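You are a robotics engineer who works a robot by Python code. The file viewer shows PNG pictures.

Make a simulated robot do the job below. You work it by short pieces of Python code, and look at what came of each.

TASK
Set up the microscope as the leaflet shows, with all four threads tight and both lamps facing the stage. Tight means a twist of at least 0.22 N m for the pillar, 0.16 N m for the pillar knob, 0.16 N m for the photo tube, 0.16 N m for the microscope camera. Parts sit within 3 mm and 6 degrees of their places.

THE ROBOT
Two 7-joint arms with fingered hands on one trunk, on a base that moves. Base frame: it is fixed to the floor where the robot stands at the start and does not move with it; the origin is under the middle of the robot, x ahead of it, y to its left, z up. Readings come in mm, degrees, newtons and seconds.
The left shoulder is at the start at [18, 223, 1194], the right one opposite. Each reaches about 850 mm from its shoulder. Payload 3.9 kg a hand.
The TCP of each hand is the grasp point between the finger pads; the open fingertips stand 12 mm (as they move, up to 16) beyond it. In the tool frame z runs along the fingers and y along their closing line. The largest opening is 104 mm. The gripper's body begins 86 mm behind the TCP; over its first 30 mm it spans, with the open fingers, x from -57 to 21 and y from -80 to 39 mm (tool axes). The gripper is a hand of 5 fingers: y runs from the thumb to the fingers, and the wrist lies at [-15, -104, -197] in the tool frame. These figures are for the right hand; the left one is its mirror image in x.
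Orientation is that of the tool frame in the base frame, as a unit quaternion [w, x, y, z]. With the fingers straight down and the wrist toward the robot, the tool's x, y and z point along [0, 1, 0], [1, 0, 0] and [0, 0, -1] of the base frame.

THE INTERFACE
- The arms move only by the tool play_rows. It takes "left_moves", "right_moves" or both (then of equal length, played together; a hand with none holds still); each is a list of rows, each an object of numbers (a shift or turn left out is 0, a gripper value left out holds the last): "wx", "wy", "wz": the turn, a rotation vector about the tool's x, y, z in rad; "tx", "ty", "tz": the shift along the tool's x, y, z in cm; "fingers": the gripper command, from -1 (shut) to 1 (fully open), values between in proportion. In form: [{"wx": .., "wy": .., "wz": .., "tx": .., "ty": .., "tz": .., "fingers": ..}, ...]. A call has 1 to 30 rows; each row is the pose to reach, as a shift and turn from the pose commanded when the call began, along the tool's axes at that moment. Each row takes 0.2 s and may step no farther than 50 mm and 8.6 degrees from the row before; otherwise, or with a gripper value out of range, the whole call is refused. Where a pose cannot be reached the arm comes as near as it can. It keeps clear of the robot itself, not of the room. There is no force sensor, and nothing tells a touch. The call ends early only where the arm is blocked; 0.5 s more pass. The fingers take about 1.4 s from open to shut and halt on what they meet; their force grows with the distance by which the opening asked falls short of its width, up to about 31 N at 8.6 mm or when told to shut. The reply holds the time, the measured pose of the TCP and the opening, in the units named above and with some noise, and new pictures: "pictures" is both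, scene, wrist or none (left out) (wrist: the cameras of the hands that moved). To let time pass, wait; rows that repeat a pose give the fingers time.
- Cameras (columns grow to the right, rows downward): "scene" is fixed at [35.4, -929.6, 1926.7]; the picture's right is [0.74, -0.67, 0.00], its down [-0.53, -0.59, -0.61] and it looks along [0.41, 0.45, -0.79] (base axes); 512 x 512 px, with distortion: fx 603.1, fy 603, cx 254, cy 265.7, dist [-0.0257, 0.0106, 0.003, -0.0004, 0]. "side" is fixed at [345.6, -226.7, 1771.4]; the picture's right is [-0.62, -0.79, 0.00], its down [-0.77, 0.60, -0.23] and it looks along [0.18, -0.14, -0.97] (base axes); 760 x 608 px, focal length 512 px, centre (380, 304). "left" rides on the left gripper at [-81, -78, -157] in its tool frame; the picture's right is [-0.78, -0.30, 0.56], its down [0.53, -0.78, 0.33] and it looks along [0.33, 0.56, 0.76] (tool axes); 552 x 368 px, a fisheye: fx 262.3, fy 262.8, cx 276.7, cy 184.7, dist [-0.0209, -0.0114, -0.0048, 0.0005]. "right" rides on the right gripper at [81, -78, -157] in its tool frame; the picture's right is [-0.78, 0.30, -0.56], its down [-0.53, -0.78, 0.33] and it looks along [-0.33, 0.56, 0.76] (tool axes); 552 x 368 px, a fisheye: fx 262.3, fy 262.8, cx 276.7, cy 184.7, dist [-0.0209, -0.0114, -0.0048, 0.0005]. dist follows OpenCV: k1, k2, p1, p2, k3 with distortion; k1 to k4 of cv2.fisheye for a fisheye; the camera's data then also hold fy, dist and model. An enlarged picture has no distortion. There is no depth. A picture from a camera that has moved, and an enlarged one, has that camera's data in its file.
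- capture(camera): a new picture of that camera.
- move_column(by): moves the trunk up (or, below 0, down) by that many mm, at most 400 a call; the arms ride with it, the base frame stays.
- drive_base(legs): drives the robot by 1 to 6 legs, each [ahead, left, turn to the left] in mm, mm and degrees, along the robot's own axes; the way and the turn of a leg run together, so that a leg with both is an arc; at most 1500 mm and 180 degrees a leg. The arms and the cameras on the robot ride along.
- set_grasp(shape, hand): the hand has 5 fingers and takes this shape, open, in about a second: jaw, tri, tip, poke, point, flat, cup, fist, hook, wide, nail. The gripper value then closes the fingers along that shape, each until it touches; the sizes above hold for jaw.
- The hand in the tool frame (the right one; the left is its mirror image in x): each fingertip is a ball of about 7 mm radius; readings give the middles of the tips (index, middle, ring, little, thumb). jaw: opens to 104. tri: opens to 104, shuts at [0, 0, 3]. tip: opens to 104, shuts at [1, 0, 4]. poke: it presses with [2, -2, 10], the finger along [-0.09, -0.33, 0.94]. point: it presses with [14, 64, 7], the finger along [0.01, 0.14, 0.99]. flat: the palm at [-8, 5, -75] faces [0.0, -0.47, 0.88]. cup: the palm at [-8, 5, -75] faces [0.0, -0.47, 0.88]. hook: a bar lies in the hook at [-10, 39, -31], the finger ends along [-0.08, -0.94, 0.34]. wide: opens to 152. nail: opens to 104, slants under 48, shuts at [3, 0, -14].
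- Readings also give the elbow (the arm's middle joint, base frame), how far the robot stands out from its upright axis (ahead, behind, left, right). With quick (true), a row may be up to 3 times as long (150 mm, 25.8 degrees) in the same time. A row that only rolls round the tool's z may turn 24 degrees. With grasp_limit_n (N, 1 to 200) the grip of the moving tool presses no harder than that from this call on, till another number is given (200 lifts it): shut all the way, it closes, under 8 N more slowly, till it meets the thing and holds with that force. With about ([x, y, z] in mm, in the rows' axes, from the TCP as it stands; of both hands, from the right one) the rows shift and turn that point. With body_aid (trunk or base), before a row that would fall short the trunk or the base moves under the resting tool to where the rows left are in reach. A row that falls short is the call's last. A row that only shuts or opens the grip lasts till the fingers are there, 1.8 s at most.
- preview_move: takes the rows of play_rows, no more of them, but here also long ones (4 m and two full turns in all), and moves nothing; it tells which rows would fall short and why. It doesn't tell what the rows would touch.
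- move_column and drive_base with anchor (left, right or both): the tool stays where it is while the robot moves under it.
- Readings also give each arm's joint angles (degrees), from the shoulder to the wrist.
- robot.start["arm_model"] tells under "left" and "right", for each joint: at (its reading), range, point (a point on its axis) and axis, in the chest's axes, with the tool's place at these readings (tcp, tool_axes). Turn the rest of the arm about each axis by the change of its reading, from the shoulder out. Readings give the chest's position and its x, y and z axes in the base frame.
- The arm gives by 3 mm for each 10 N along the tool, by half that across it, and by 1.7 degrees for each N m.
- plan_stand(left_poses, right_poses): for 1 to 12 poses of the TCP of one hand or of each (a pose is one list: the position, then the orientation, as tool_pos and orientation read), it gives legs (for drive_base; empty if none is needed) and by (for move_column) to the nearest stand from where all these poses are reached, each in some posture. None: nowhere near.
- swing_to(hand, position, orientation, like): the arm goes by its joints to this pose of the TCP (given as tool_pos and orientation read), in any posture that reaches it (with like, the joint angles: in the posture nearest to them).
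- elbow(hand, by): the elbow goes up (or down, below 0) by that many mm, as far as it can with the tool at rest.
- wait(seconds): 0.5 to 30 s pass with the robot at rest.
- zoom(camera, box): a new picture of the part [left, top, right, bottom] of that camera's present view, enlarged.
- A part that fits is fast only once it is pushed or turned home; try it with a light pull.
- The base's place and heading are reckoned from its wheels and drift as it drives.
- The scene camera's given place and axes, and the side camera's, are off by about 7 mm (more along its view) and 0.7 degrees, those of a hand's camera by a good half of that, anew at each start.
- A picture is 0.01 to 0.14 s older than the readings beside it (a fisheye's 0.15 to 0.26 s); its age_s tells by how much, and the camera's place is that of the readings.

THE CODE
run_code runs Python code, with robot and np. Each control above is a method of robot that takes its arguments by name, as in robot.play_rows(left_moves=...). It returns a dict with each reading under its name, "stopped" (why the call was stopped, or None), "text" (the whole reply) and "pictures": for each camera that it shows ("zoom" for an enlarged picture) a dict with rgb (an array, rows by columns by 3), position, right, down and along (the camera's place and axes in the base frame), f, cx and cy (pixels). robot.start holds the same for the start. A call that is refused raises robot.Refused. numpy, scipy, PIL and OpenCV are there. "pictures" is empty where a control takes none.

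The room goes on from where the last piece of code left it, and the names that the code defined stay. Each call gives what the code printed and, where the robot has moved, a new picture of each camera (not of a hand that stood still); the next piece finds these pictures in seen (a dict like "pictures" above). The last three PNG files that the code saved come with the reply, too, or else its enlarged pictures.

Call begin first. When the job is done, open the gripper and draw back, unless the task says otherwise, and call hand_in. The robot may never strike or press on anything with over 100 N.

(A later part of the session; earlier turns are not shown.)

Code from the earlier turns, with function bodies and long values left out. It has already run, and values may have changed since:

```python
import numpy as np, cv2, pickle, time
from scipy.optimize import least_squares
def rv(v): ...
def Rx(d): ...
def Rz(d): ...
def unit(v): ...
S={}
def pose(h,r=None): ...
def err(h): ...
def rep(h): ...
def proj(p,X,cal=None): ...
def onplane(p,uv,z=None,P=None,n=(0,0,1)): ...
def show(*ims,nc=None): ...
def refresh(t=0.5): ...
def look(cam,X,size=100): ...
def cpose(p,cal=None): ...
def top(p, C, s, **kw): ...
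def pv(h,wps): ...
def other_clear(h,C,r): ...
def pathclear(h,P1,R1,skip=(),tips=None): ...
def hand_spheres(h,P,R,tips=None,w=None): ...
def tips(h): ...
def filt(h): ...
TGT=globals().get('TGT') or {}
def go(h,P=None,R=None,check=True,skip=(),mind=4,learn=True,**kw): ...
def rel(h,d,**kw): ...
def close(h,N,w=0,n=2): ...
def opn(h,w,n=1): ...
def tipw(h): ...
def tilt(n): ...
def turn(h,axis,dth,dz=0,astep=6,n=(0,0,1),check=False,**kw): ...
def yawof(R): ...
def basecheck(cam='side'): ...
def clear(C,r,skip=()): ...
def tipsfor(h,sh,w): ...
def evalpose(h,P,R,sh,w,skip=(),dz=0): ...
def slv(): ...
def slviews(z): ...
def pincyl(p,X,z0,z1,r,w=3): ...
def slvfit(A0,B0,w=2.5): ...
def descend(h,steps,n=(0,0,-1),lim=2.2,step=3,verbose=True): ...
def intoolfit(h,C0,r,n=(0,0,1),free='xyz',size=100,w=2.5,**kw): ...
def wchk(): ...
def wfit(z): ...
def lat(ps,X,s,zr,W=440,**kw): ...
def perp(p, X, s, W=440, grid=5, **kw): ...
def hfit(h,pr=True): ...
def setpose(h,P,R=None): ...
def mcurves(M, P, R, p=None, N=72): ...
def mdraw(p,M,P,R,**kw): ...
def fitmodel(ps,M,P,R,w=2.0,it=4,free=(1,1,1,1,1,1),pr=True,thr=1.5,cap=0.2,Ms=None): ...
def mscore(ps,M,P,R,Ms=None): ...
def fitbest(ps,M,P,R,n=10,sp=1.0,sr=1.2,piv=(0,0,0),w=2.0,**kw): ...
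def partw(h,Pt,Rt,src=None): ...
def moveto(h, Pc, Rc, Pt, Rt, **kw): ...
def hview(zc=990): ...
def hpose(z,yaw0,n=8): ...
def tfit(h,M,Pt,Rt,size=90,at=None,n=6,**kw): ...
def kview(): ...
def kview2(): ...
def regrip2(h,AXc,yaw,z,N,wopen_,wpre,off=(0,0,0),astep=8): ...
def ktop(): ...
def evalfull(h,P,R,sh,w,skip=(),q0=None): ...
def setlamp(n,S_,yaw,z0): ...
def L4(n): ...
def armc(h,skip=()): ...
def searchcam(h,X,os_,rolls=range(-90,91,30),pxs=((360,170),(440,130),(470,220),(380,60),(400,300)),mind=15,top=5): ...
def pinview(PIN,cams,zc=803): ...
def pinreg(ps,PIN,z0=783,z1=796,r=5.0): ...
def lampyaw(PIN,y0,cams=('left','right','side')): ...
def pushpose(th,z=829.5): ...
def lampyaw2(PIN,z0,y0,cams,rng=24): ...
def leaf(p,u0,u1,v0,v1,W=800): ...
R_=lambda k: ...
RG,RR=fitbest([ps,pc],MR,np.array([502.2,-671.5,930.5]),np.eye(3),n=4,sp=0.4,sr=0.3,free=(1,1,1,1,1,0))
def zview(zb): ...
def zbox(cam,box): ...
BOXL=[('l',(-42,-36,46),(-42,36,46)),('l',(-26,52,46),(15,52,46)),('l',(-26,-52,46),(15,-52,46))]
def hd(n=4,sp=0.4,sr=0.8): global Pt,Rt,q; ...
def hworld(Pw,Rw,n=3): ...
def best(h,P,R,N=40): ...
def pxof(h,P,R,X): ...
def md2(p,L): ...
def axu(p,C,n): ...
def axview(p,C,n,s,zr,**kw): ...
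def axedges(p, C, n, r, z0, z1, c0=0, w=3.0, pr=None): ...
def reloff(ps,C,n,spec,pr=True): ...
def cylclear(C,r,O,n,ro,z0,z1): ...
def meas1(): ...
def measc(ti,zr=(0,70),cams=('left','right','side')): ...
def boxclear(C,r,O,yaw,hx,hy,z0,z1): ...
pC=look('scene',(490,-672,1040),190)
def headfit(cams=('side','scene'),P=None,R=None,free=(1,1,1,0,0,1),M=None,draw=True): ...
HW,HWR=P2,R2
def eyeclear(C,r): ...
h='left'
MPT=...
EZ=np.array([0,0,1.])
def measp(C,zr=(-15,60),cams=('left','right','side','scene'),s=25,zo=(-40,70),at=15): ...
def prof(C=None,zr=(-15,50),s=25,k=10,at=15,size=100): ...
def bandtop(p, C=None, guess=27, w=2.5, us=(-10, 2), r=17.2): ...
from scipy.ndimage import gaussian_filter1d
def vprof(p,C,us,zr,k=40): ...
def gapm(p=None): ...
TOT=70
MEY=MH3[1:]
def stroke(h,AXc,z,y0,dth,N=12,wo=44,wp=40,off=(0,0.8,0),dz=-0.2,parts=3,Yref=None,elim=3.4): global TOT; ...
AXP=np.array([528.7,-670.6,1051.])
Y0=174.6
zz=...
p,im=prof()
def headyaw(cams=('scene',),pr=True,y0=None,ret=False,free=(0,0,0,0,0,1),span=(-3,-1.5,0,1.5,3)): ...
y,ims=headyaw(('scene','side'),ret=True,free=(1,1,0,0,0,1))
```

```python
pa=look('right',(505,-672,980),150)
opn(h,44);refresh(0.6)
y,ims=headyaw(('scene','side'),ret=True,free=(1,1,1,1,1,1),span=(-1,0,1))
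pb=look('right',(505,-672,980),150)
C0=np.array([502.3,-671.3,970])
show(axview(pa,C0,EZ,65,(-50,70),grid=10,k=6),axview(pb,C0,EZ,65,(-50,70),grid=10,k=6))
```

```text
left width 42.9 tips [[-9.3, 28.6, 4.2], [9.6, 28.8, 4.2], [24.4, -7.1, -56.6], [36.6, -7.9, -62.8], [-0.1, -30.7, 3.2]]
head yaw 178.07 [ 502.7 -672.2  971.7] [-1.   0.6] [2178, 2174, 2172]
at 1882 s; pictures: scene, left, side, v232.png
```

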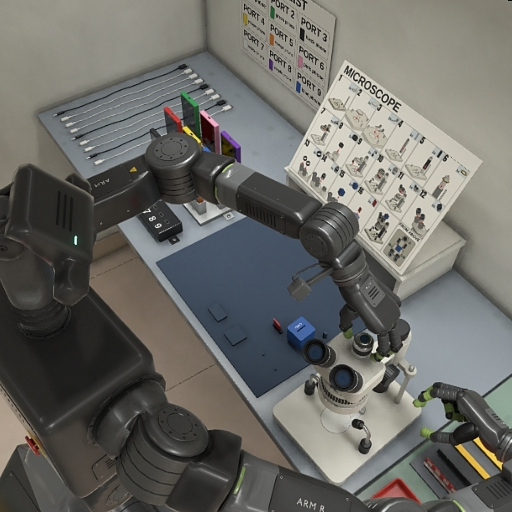

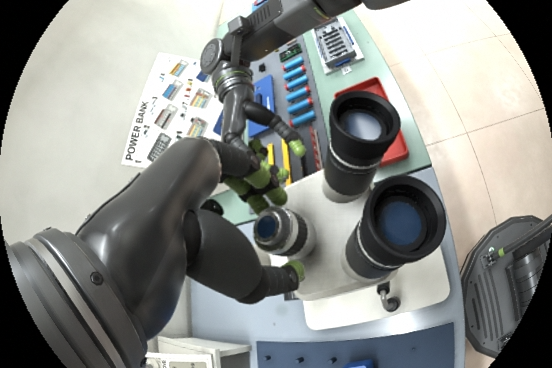

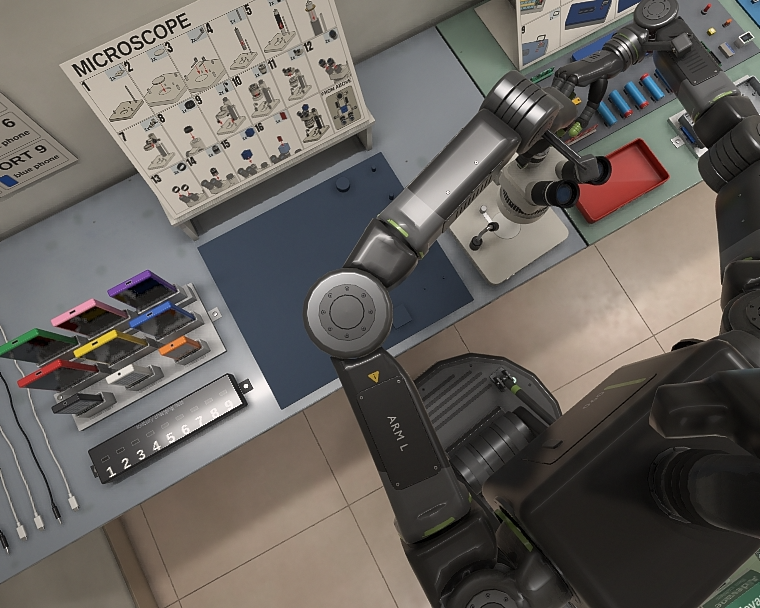

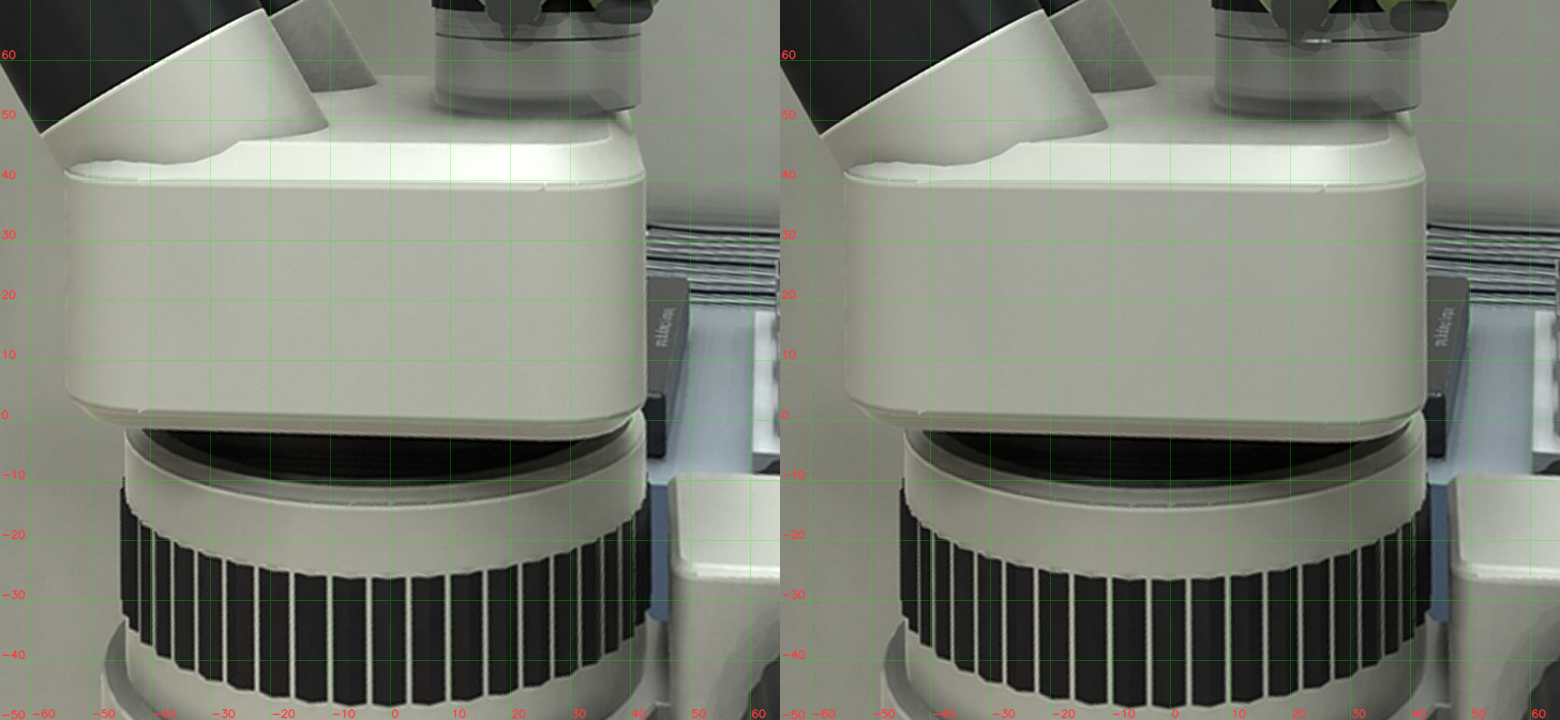

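```python
def unwrap(p,C,r,a0,a1,z0,z1,k=10):
    a=np.radians(np.arange(a0,a1,0.1));z=np.arange(z1,z0,-0.1)
    X=np.stack([C[0]+r*np.cos(a)[None]+0*z[:,None],C[1]+r*np.sin(a)[None]+0*z[:,None],z[:,None]+0*a[None]],-1)
    uv=proj(p,X).astype(np.float32);return cv2.remap(p['rgb'],uv[...,0],uv[...,1],cv2.INTER_CUBIC)
def ribphase(p,pr=True):
    u=unwrap(p,RG,44,175,235,938,950).astype(float).mean(2).mean(0);u=u/gaussian_filter1d(u,60)-1;a=np.arange(175,235,0.1)[:len(u)]
    best=max(((abs((u*np.exp(1j*np.radians(a*n))).sum()),n) for n in range(36,64)));n=best[1];ph=np.degrees(np.angle((u*np.exp(1j*np.radians(a*n))).sum()))/n
    if pr:print('ribs',n,'phase %.2f'%ph,'amp %.0f'%best[0])
    return ph
pC2=look('scene',(490,-672,1040),190)
ribphase(pC);ribphase(pC2)
show(unwrap(pC,RG,44,150,270,925,965),unwrap(pC2,RG,44,150,270,925,965),nc=1)
HB=(np.array([HW[0],HW[1]]),)
print(BOXL)
```

```text
ribs 49 phase -2.58 amp 81
ribs 49 phase -1.71 amp 81
[('l', (-42, -36, 46), (-42, 36, 46)), ('l', (-26, 52, 46), (15, 52, 46)), ('l', (-26, -52, 46), (15, -52, 46))]
at 1882 s; pictures: v233.png
```

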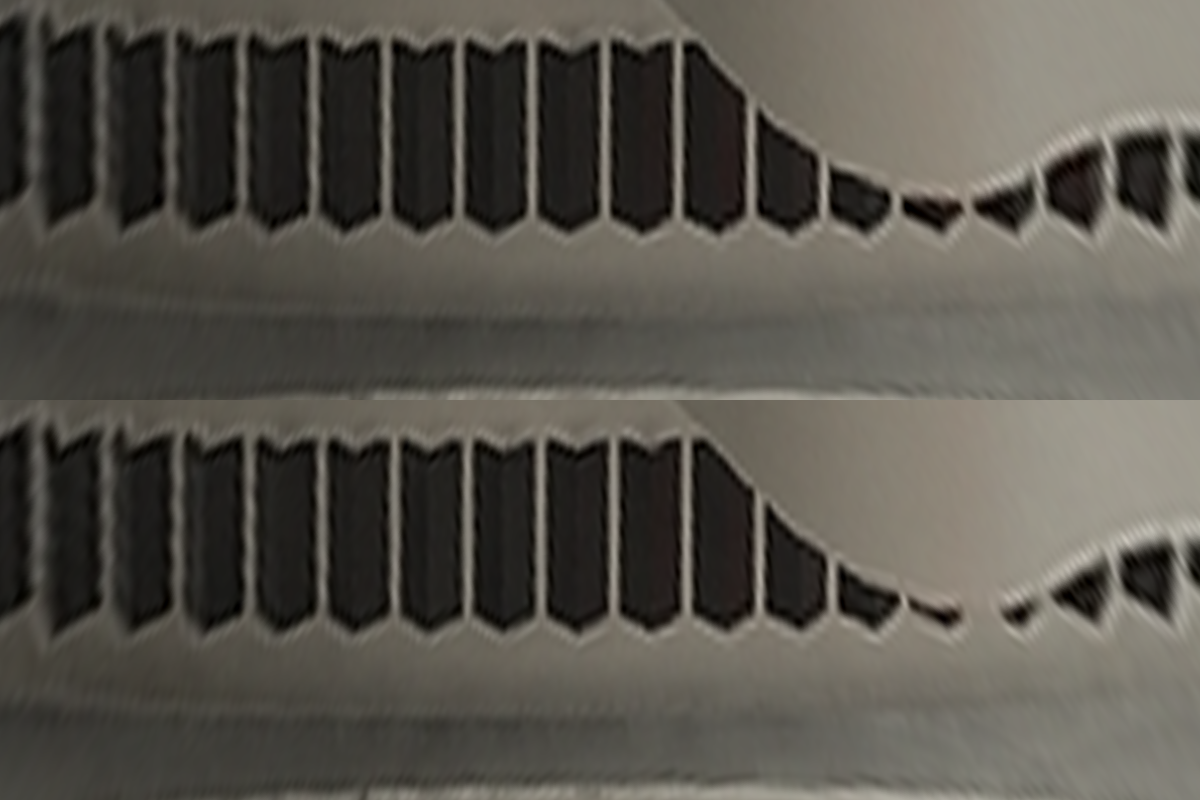

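```python
try: basecheck()
except Exception as e: print(e)
def flow(a,b,X,win=41):
    ga=cv2.cvtColor(a['rgb'],cv2.COLOR_RGB2GRAY);gb=cv2.cvtColor(b['rgb'],cv2.COLOR_RGB2GRAY);gb=np.clip(gb*(ga.mean()/gb.mean()),0,255).astype(np.uint8)
    u=np.array([proj(a,np.array(x,float)) for x in X],np.float32)[:,None]
    v,st,er=cv2.calcOpticalFlowPyrLK(ga,gb,u,None,winSize=(win,win),maxLevel=2)
    for x,p0,p1 in zip(X,u[:,0],v[:,0]):print(x,p0.round(),(onplane(b,p1,x[2])-np.array(x)).round(2))
Xs=[(612,-694,1007),(507.9,-591.6,811),(580,-722,935),(635.7,-517.3,782),(700,-526.4,782),(588,-485,811)]
flow(pC,pC2,Xs)
show(pC['rgb'],pC2['rgb'],np.clip(128+3*(pC['rgb'].astype(int)-pC2['rgb']),0,255).astype(np.uint8),nc=3)
```

```text
'lampL'
(612, -694, 1007) [494. 150.] [-111.32    6.2     0.  ]
(507.9, -591.6, 811) [ 87. 367.] [-0.1  -0.04  0.  ]
(580, -722, 935) [464. 332.] [ 0.1   0.29 -0.  ]
(635.7, -517.3, 782) [155. 134.] [-0.63 -0.47  0.  ]
(700, -526.4, 782) [256.  72.] [ 0.26 10.56  0.  ]
(588, -485, 811) [ 44. 117.] [0.03 0.01 0.  ]
at 1882 s; pictures: v234.png
```

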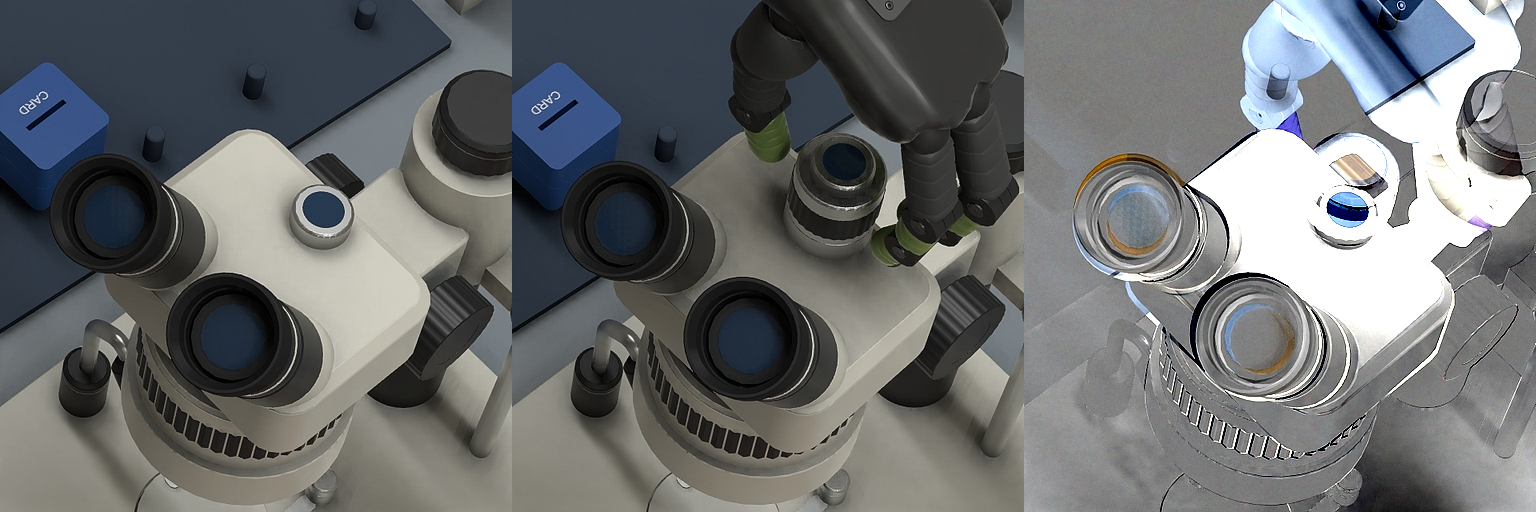

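```python
hy=178.1
def RSt(hy,tilt_):
    R=np.array([[0,0,1.],[1,0,0],[0,1,0]]).T   # tool x up, y toward +x, z toward +y
    return Rz(hy-180)@Rx(-tilt_)@R
HC0=np.array([502.0,-670.8,0])
def PSt(hy,v=-32,z=1000):return HC0+Rz(hy-180)@np.array([0,v,z])
SKH=('head','tube0','tube1','port','ep0','ep1')
for t in (0,10,20,30,40):
    R=RSt(hy,t);P=PSt(hy)
    C,r=hand_spheres('right',P,R,tipsfor('right','tri',98))
    print(t,R[:,2].round(2),evalfull('right',P,R,'tri',98,skip=SKH,q0=S['r']['right_joint angles']),'box',boxclear(C,r,HC0,hy,42,52,983,1023).min().round(1),'eye',eyeclear(C,r),'other',other_clear('right',C,r))
    print('   ',pv('right',[(P-R[:,2]*100,R),(P,R)]))
print(S['r']['right_joint angles'],S['r']['chest position'],S['r']['trunk travel left (down, up)'])
```

```text
0 [0.03 1.   0.  ] ([(14.6, 'zoom'), (28.9, 'hbody')], 21, [89, 90, -126, 108, 33, 45, 124], (137.0, 'tray')) box 4.7 eye 7.1 other 24.0
    None
10 [ 0.03  0.98 -0.17] ([(20.3, 'zoom'), (29.0, 'hbody')], 33, [61, 94, -92, 111, 22, 36, 130], (165.1, 'zoom')) box 4.4 eye 7.3 other 24.7
    None
20 [ 0.03  0.94 -0.34] ([(20.7, 'zoom'), (28.8, 'hbody')], 29, [17, 99, -47, 115, 21, 30, 129], (170.1, 'zoom')) box 3.5 eye 6.9 other 23.7
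    None
30 [ 0.03  0.87 -0.5 ] ([(21.3, 'zoom'), (28.8, 'hbody')], 16, [95, 98, -111, 119, 148, -25, -5], (174.9, 'zoom')) box 2.2 eye 5.6 other 21.9
    None
40 [ 0.03  0.77 -0.64] ([(22.1, 'zoom'), (29.1, 'hbody')], 21, [88, 98, -99, 123, 122, -26, 18], (179.4, 'zoom')) box 0.9 eye 2.8 other 17.2
    None
[55.8, 53.9, -49.6, 40.1, 138.9, -105.1, -61.8] [104.2, -419.9, 1180.4] [-295.0, 97.0]
at 1882 s; pictures: scene, side
```

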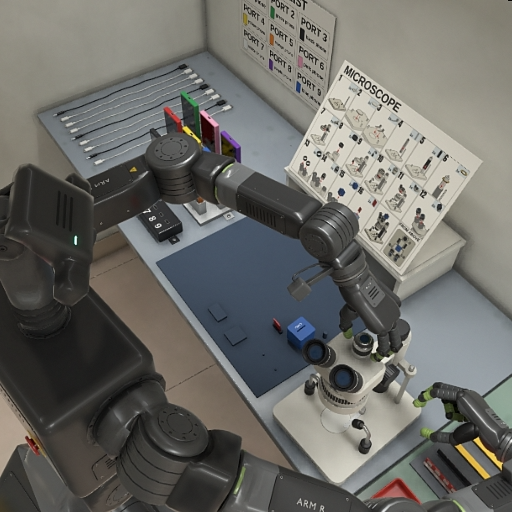

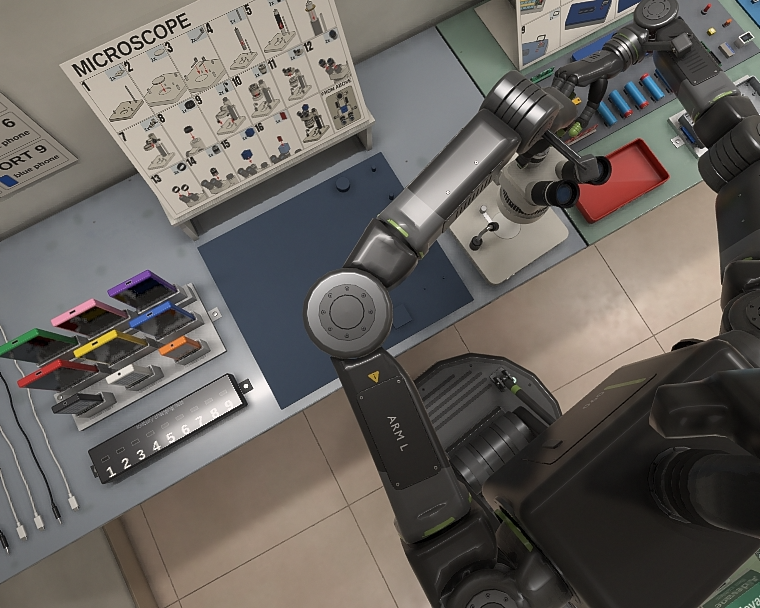

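```python
R=RSt(hy,10);P=PSt(hy)
go('right',TGT['right'][0]+[0,-50,40],TGT['right'][1],mind=20)
print(pathclear('right',P-R[:,2]*170,R))
go('right',P-R[:,2]*170,R,mind=20)
armc('right');opn('right',104)
print(pv('right',[(P-R[:,2]*d,R) for d in (130,90,50,0)]))
```

```text
right P [ 556.8 -859.7  974.5] err [-0.75 -1.71 -0.13] rot [-0.07 -0.28 -0.07] w 35.8 q [  75   52  -85   21  158 -116  -70]
[(104.5, 'fknobR'), (108.1, 'head'), (118.7, 'eyelet')]
right P [ 494.1 -869.7 1030.4] err [-1.29  0.41  0.88] rot [-0.16 -0.12 -0.1 ] w 35.8 q [-30  70  31  82 157 -68  -9]
arm clear [(214.3, 'tray'), (228.5, 'ep0')]
right width 98.5 tips [[9.1, 59.0, 2.9], [-9.1, 59.0, 4.1], [-24.6, -6.6, -54.9], [-36.4, -8.2, -61.7], [-0.3, -60.1, 1.0]]
None
at 1891 s; pictures: scene, right, side
```

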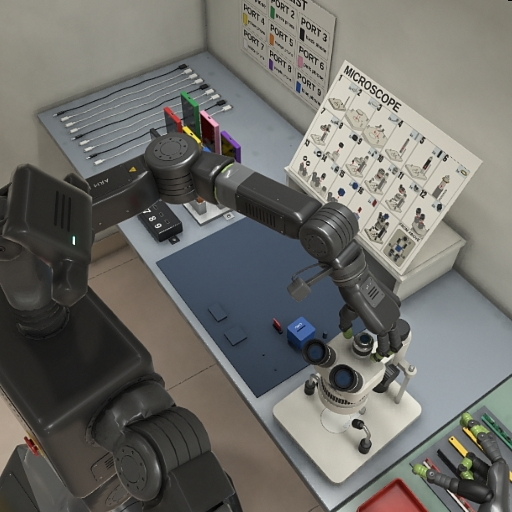

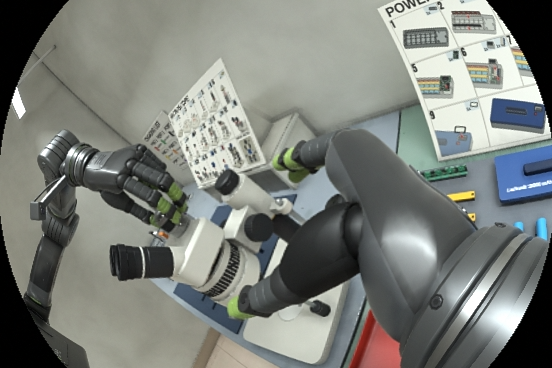

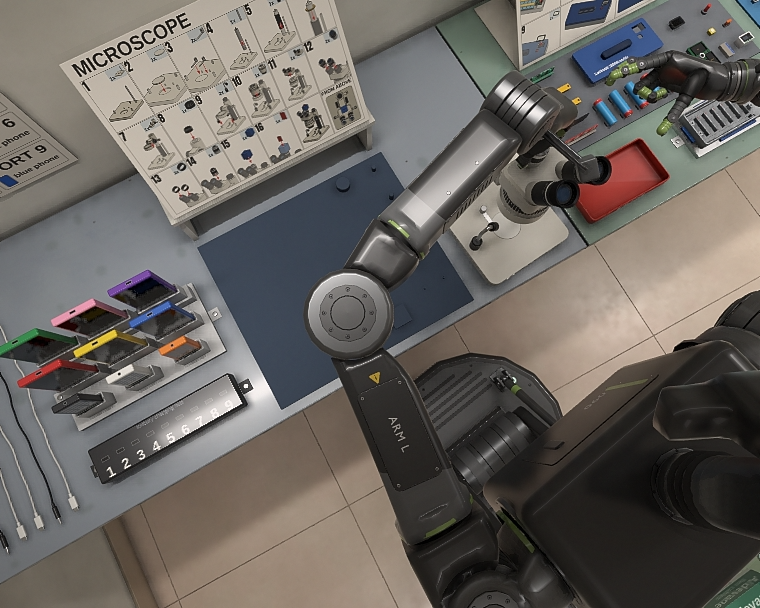

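```python
go('right',P-R[:,2]*100,R,step=15)
go('right',P-R[:,2]*45,R,step=10,skip=SKH)
armc('right');refresh(0.6);print(tipw('right').round(1))
a=look('side',(500,-725,1000),170);b=look('scene',(500,-725,1000),170)
show(top(a,(500,-725,1000),80,grid=10,W=700),b['rgb'])
```

```text
right P [ 496.2 -800.7 1017.5] err [-1.47  0.51  0.14] rot [ 0.01 -0.17 -0.04] w 98.5 q [-22  58  30  97 139 -62   4]
right P [ 497.2 -746.1 1008.4] err [-2.27  0.97  0.59] rot [ 0.01 -0.17 -0.04] w 98.5 q [-23  56  26 106 136 -52   6]
arm clear [(168.1, 'ep0'), (174.5, 'tube0')]
[[ 556.6 -743.5 1016.9]
 [ 556.6 -745.4  998.8]
 [ 489.  -804.   993.6]
 [ 487.1 -812.7  983.1]
 [ 437.5 -742.9 1007.7]]
at 1894 s; pictures: scene, right, side, v235.png
```

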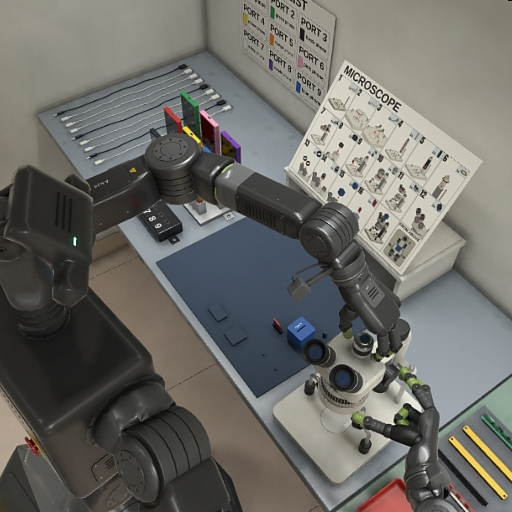

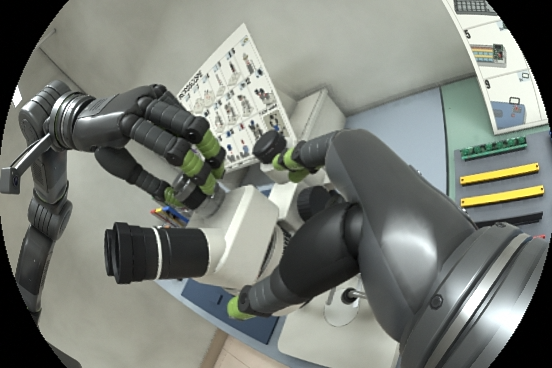

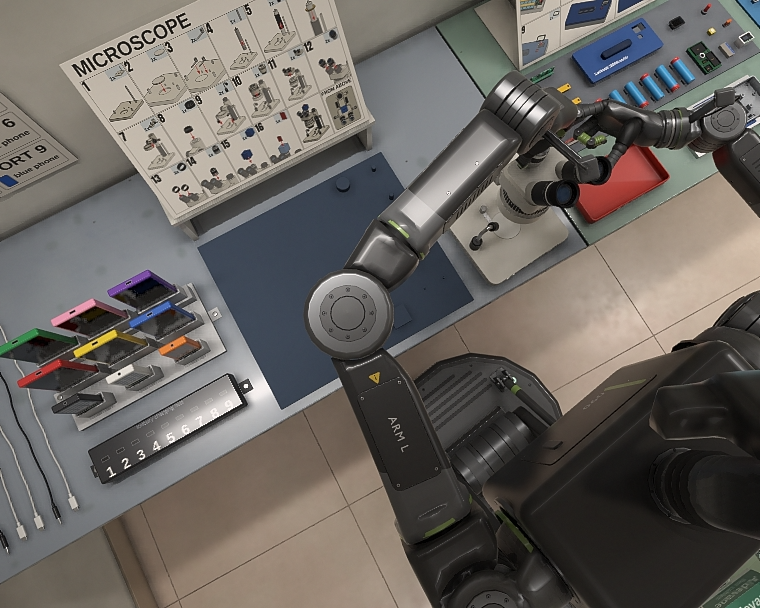

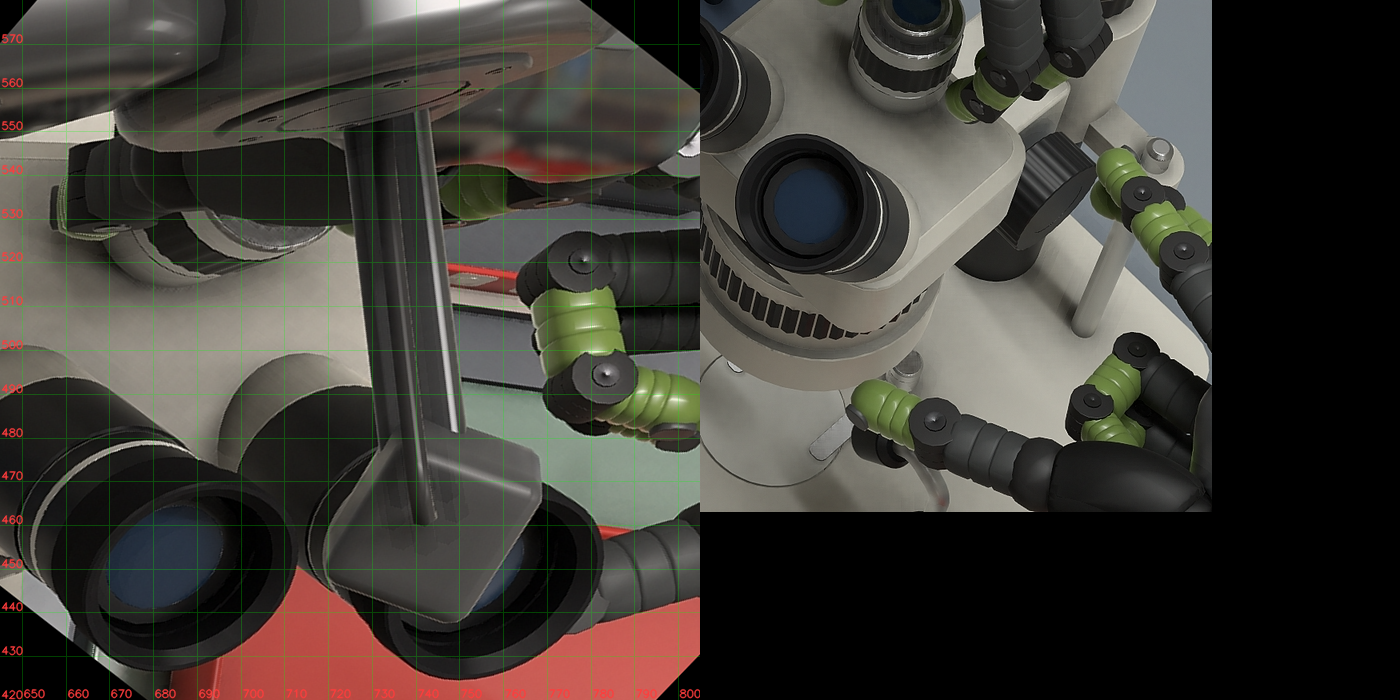

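```python
def tipov(p,hs=('right',)):
    im=p['rgb'].copy();o,Rc=cpose(p)
    for hh in hs:
        for t in tipw(hh)[[0,1,4]]:
            uv=proj(p,t);r=7*p['f']/((t-o)@Rc[:,2]);cv2.circle(im,tuple(int(x*8) for x in uv),int(r*8),(255,0,0),1,cv2.LINE_AA,3)
    return im
im0=tipov(b)
go('right',P-R[:,2]*20,R,step=8,skip=SKH)
go('right',P-R[:,2]*1,R,step=6,skip=SKH)
refresh(0.6);print(tipw('right').round(1))
b=look('scene',(500,-715,1000),150);c=look('right',(500,-715,1000),150)
y=headyaw()
show(im0,tipov(b),c['rgb'],nc=3)
```

```text
right P [ 500.4 -720.2 1003.1] err [ 0.11  2.27 -0.37] rot [ 0.01 -0.17 -0.04] w 98.5 q [-22  56  22 109 134 -48   7]
right P [ 500.2 -704.5  999.3] err [-0.71 -0.73 -0.87] rot [ 0.01 -0.17 -0.04] w 98.5 q [-22  56  20 112 132 -45   8]
[[ 559.3 -702.4 1007.9]
 [ 559.3 -704.3  989.8]
 [ 491.7 -762.9  984.6]
 [ 489.8 -771.6  974.1]
 [ 440.2 -701.8  998.7]]
head yaw 178.35 [ 501.9 -670.9  970.8] [-0.11 -0.16] [1230, 1229, 1226, 806, 755]
at 1897 s; pictures: scene, right, side, v236.png
```

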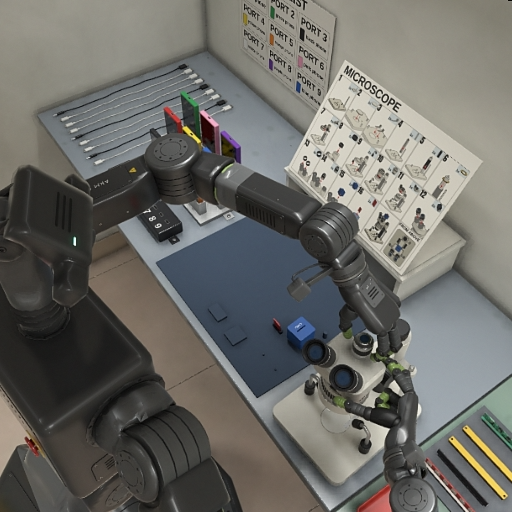

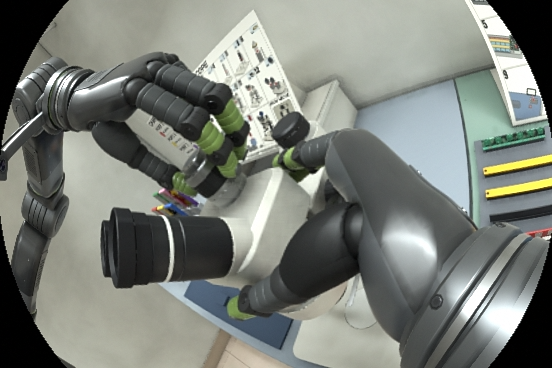

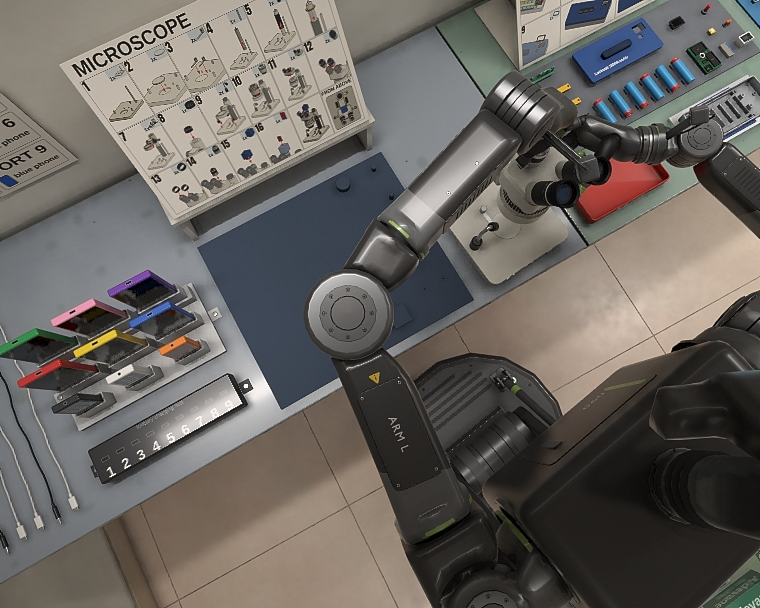

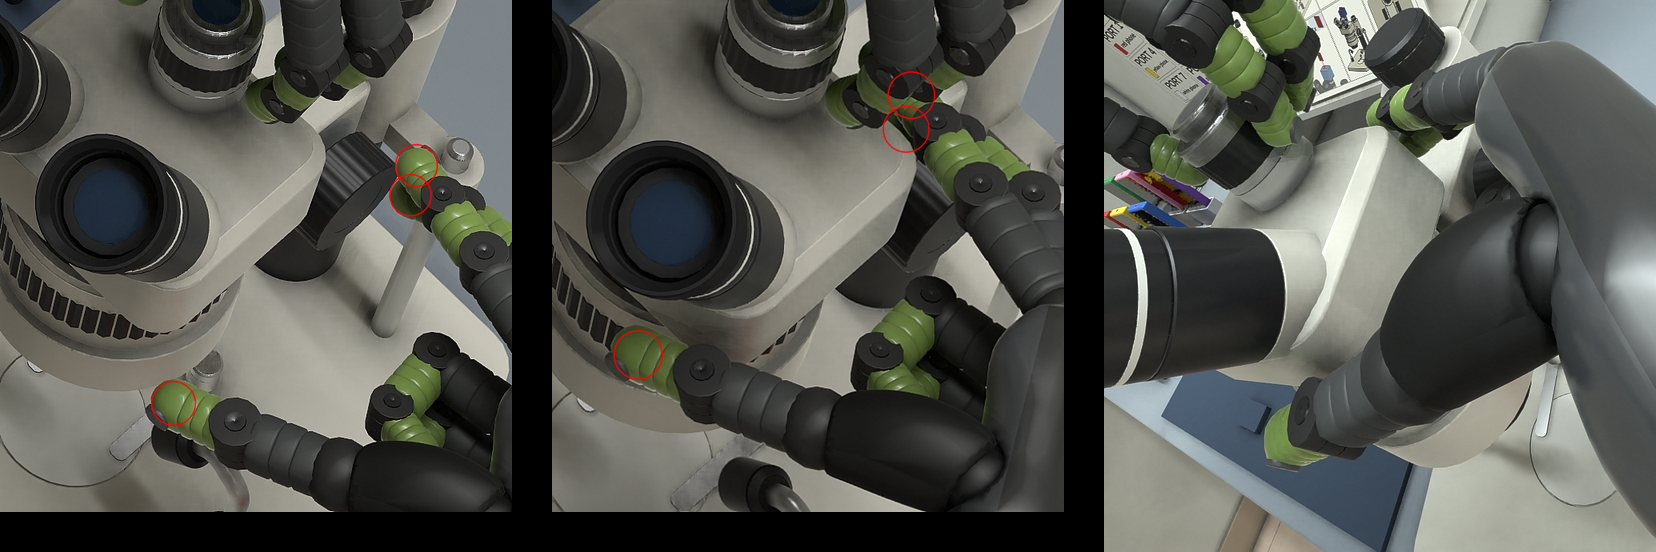

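```python
go('right',P+R[:,2]*2.5+[0.5,0,0.8],R,step=4,skip=SKH)
opn('right',92);close('right',18)
print(tipw('right').round(1));rep('right')
y,ims=headyaw(('scene',),ret=True)
ribphase(look('scene',(490,-672,1040),190))
b=look('scene',(500,-715,1000),150)
show(ims[0],tipov(b))
```

```text
right P [ 500.1 -700.1 1001.2] err [-1.42  0.22  0.83] rot [-0.16 -0.22  0.02] w 98.5 q [-22  56  20 112 132 -44   8]
right width 94.0 tips [[8.9, 53.2, 3.7], [-8.7, 53.5, 4.4], [-25.0, -7.2, -56.1], [-36.4, -8.2, -61.7], [-0.6, -56.1, 2.5]]
right width 78.9 tips [[9.5, 45.7, 4.0], [-8.2, 45.3, 3.9], [-25.9, -6.1, -63.8], [-37.1, -5.7, -69.9], [-0.7, -46.2, 2.9]]
[[ 545.9 -695.8 1009.8]
 [ 545.5 -699.1  992.4]
 [ 491.9 -767.2  986.9]
 [ 492.  -775.1  977. ]
 [ 454.  -695.8  999.9]]
right P [ 500.1 -700.  1001.1] err [-1.21  0.29  0.61] rot [-0.16  0.02  0.06] w 78.9 q [-22  56  20 112 132 -45   8]
head yaw 178.18 [ 501.9 -670.9  970.8] [-0.11 -0.16] [1225, 1219, 1177, 809, 768]
ribs 48 phase 1.86 amp 62
at 1901 s; pictures: scene, right, side, v237.png
```

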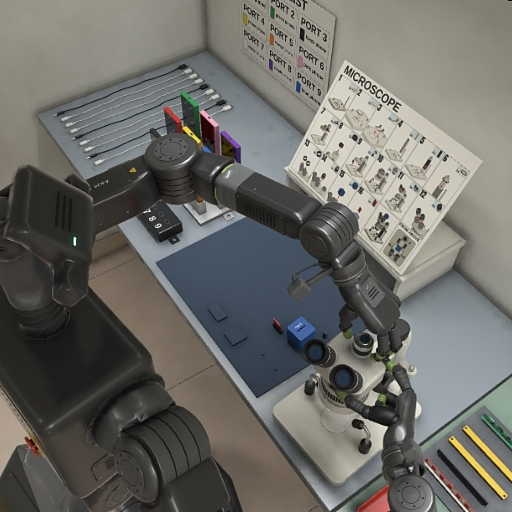

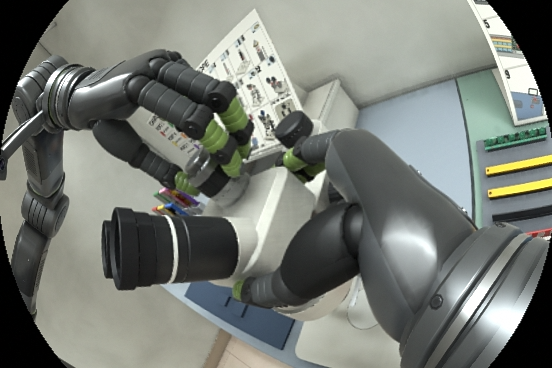

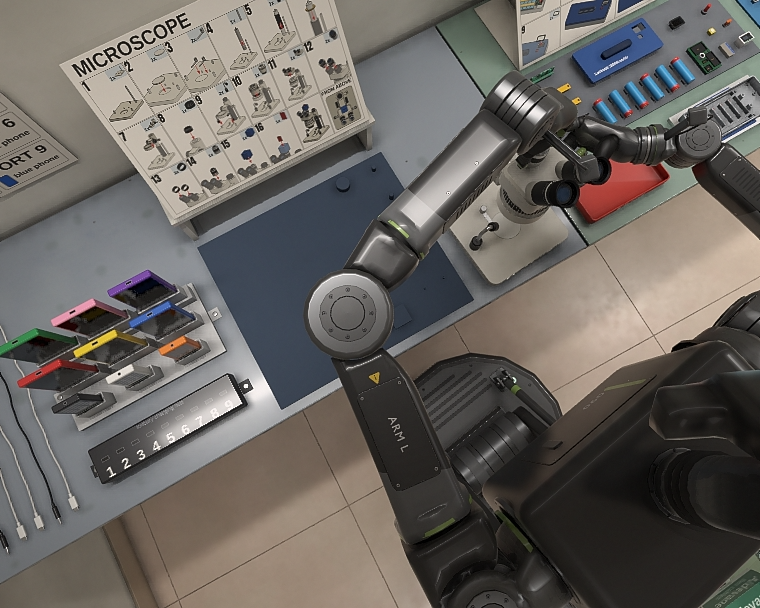

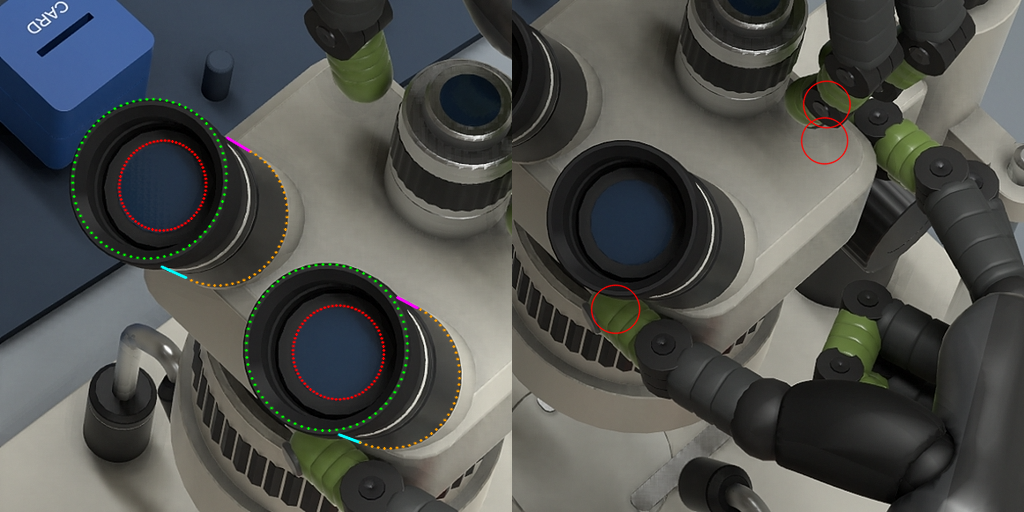

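```python
close('right',24)
turn('right',HC0,-2.1,astep=1)
refresh(0.6)
y=headyaw(('scene',),free=(1,1,0,0,0,1),y0=176)
h='left'
turn(h,AXP,40,astep=6);filt(h)
refresh(0.6)
P,R=pose(h);print(P,yawof(R))
Pt,Rt,q=tfit(h,MPT,np.array([0,0,1051.0-1022.9]),R.T,size=80,at=(0,0,25),free=(1,1,0,0,0,0))
y,ims=headyaw(('scene','side'),free=(1,1,0,0,0,1),y0=176,ret=True)
show(mdraw(q,MPT,Pt,Rt),ims[0])
```

```text
right width 79.3 tips [[9.5, 45.7, 4.0], [-9.3, 46.0, 4.4], [-24.5, -4.4, -66.4], [-37.4, -4.7, -71.1], [-0.7, -46.2, 2.9]]
right P [ 499.6 -700.4  999.5] err [-0.84 -0.12 -0.87] rot [0.02 0.02 0.32] w 79.3 q [-24  55  21 114 131 -43   9]
head yaw 176.46 [ 501.7 -671.   970.8] [-0.12 -0.15] [1245, 1236, 1217, 1129, 801]
left P [ 528.3 -670.5 1050.4] err [ 0.05 -0.3   1.13] rot [0.01 0.26 0.16] w 42.9 q [107 -12 -93  80  75 -64  58]
[ 527.2 -670.4 1048.5] -42.098459385178714
scores [714, 713, 713, 713, 713, 360]
model [-1.1   1.08 28.1 ] tilt [0.21 0.09] yaw 47.90 med 0.10 N 229 in 208
head yaw 176.11 [ 501.3 -671.3  970.8] [-0.12 -0.15] [1828, 1738, 1711, 1552, 1417]
at 1906 s; pictures: scene, left, side, v238.png
```

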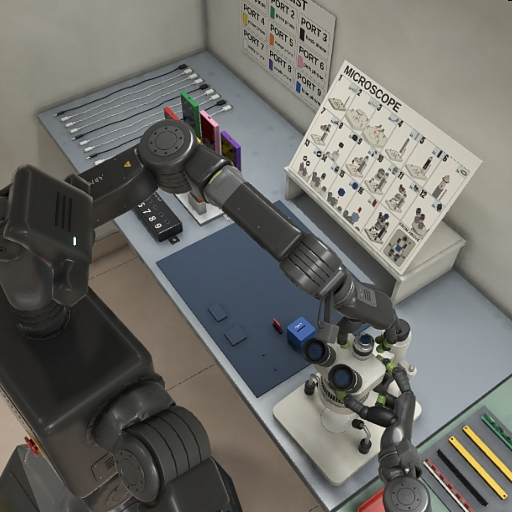

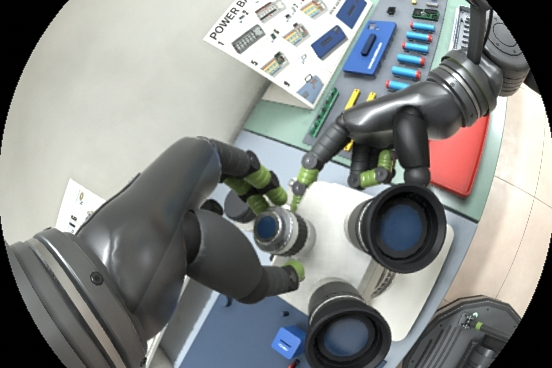

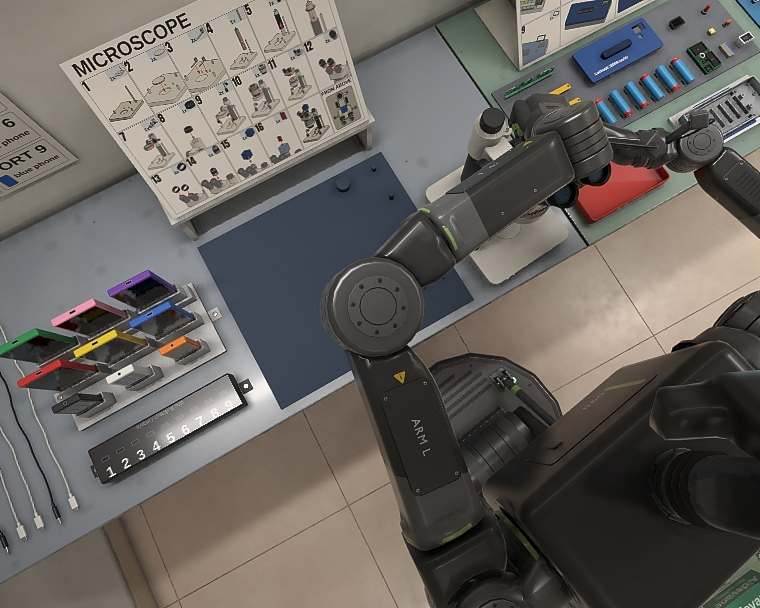

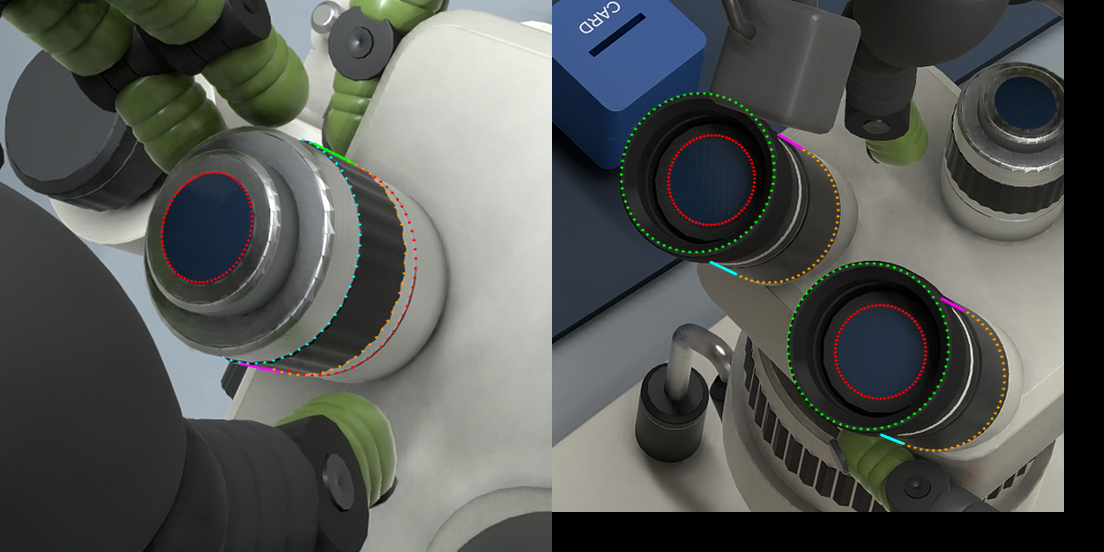

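```python
def snaps2(h,BXs):
    if not S.get('fresh'):refresh(0.8)
    o=[]
    for b,z in BXs:
        p=dict(robot.zoom(camera=h,box=list(b))['pictures']['zoom']);p['cam']=h;p['tool']=pose(h);p['pz']=z;o.append(p)
    return o
def posediff2(As,Bs,pr=True):
    X=[];U=[];J=[];ns=[];T=As[0]['tool'][0]
    for a,b in zip(As,Bs):
        o,R=cpose(a)
        ga=cv2.cvtColor(a['rgb'],cv2.COLOR_RGB2GRAY);gb=cv2.cvtColor(b['rgb'],cv2.COLOR_RGB2GRAY);gb=np.clip(gb*(ga.mean()/gb.mean()),0,255).astype(np.uint8)
        p0=cv2.goodFeaturesToTrack(ga,80,0.02,12);n=0
        if p0 is None:ns.append(0);continue
        p1,st,er=cv2.calcOpticalFlowPyrLK(ga,gb,p0,None,winSize=(25,25),maxLevel=3);p2,st2,_=cv2.calcOpticalFlowPyrLK(gb,ga,p1,None,winSize=(25,25),maxLevel=3)
        ok=(st[:,0]==1)&(np.linalg.norm(p2-p0,axis=2)[:,0]<0.15)
        for u,v in zip(p0[ok,0],p1[ok,0]):
            d=unit(R@np.array([(u[0]-a['cx'])/a['f'],(u[1]-a['cy'])/a['f'],1.]))
            if d[2]>-0.1:continue
            X.append(o+d*(a['pz']-o[2])/d[2]);U.append([(v[0]-b['cx'])/b['f'],(v[1]-b['cy'])/b['f']]);J.append((a['f'],len(ns)));n+=1
        ns.append(n)
    X=np.array(X);U=np.array(U);J=np.array(J);os_=np.array([cpose(As[int(j)])[0] for j in J[:,1]]);Rs=np.array([cpose(As[int(j)])[1] for j in J[:,1]])
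    def res(x):
        Q=rv(np.radians(x[3:]));Y=np.einsum('ni,nij->nj',X-(T+x[:3]+(os_-T)@Q.T),Q@Rs);return np.r_[((Y[:,:2]/Y[:,2:]-U)*J[:,:1]).ravel(),x[:3]*0.1]
    s=least_squares(res,np.zeros(6),loss='cauchy',f_scale=0.2)
    if pr:print('moved',s.x[:3],'turned',s.x[3:].round(3).tolist(),'n',ns,'med px %.2f'%np.median(np.abs(s.fun)),'=> torque %.2f'%(-s.x[5]/1.7))
    return s.x
PTC=np.array([527.3,-672.9,1022.9])
def ptphase(a0=170,a1=250):
    p=look('scene',PTC+[0,0,25],60);u=unwrap(p,PTC,17.4,a0,a1,1040,1051);v=u.astype(float).mean(2).mean(0);return p,u
rel(h,R@np.array([-1.4,-0.1,0])+[0,0,1],step=3);AXP=TGT[h][0]+R@np.array([0,0.6,0])
opn(h,40);close(h,22)
p0,u0=ptphase();y0=headyaw(y0=176,span=(0,))
turn(h,AXP,-12,astep=2);refresh(0.8);tips(h)
p1,u1=ptphase();y1=headyaw(y0=176,span=(-1.5,0,1.5))
BXL=[((350,0,470,70),775),((215,300,300,368),768),((500,130,550,260),0),((440,315,500,365),250)]
A=snaps2(h,BXL)
opn(h,44);refresh(0.8)
B=snaps2(h,BXL);posediff2(A,B)
p2,u2=ptphase()
show(np.vstack([u0,u1,u2])[:,:552],p0['rgb'],p1['rgb'],*[a['rgb'] for a in A[:3]],nc=3)
```

```text
left P [ 527.  -670.9 1051.1] err [-0.24  0.27  0.83] rot [-0.09  0.21 -0.1 ] w 42.9 q [107 -12 -93  80  76 -64  57]
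left width 39.5 tips [[-8.7, 26.7, 4.2], [9.2, 26.4, 3.7], [25.0, -6.3, -55.0], [36.2, -8.7, -62.6], [0.3, -26.3, 2.3]]
left width 25.0 tips [[-9.5, 19.5, 4.1], [10.0, 20.1, 4.0], [23.9, -6.2, -64.9], [36.0, -5.8, -70.0], [0.3, -20.9, 4.2]]
head yaw 176.62 [ 501.9 -670.9  970.8] [-0.12 -0.16] [1173]
left P [ 526.8 -671.2 1050.8] err [-0.53 -0.11  0.53] rot [-0.04 -0.25  0.  ] w 24.8 q [104 -10 -91  79  79 -60  42]
left width 24.8 tips [[-9.5, 19.5, 4.1], [10.0, 20.1, 4.0], [24.7, -5.3, -66.8], [36.9, -6.6, -71.1], [0.3, -20.9, 4.2]]
head yaw 176.68 [ 501.9 -670.9  970.8] [-0.11 -0.16] [1166, 1165, 1079]
left width 43.8 tips [[-9.5, 28.9, 4.6], [9.1, 28.7, 4.4], [25.4, -7.2, -56.5], [36.9, -8.0, -62.5], [0.0, -29.2, 2.9]]
moved [ 0.54  0.05 -0.74] turned [-0.048, -0.051, -0.068] n [80, 7, 76, 51] med px 0.06 => torque 0.04
at 1915 s; pictures: scene, left, side, v239.png
```

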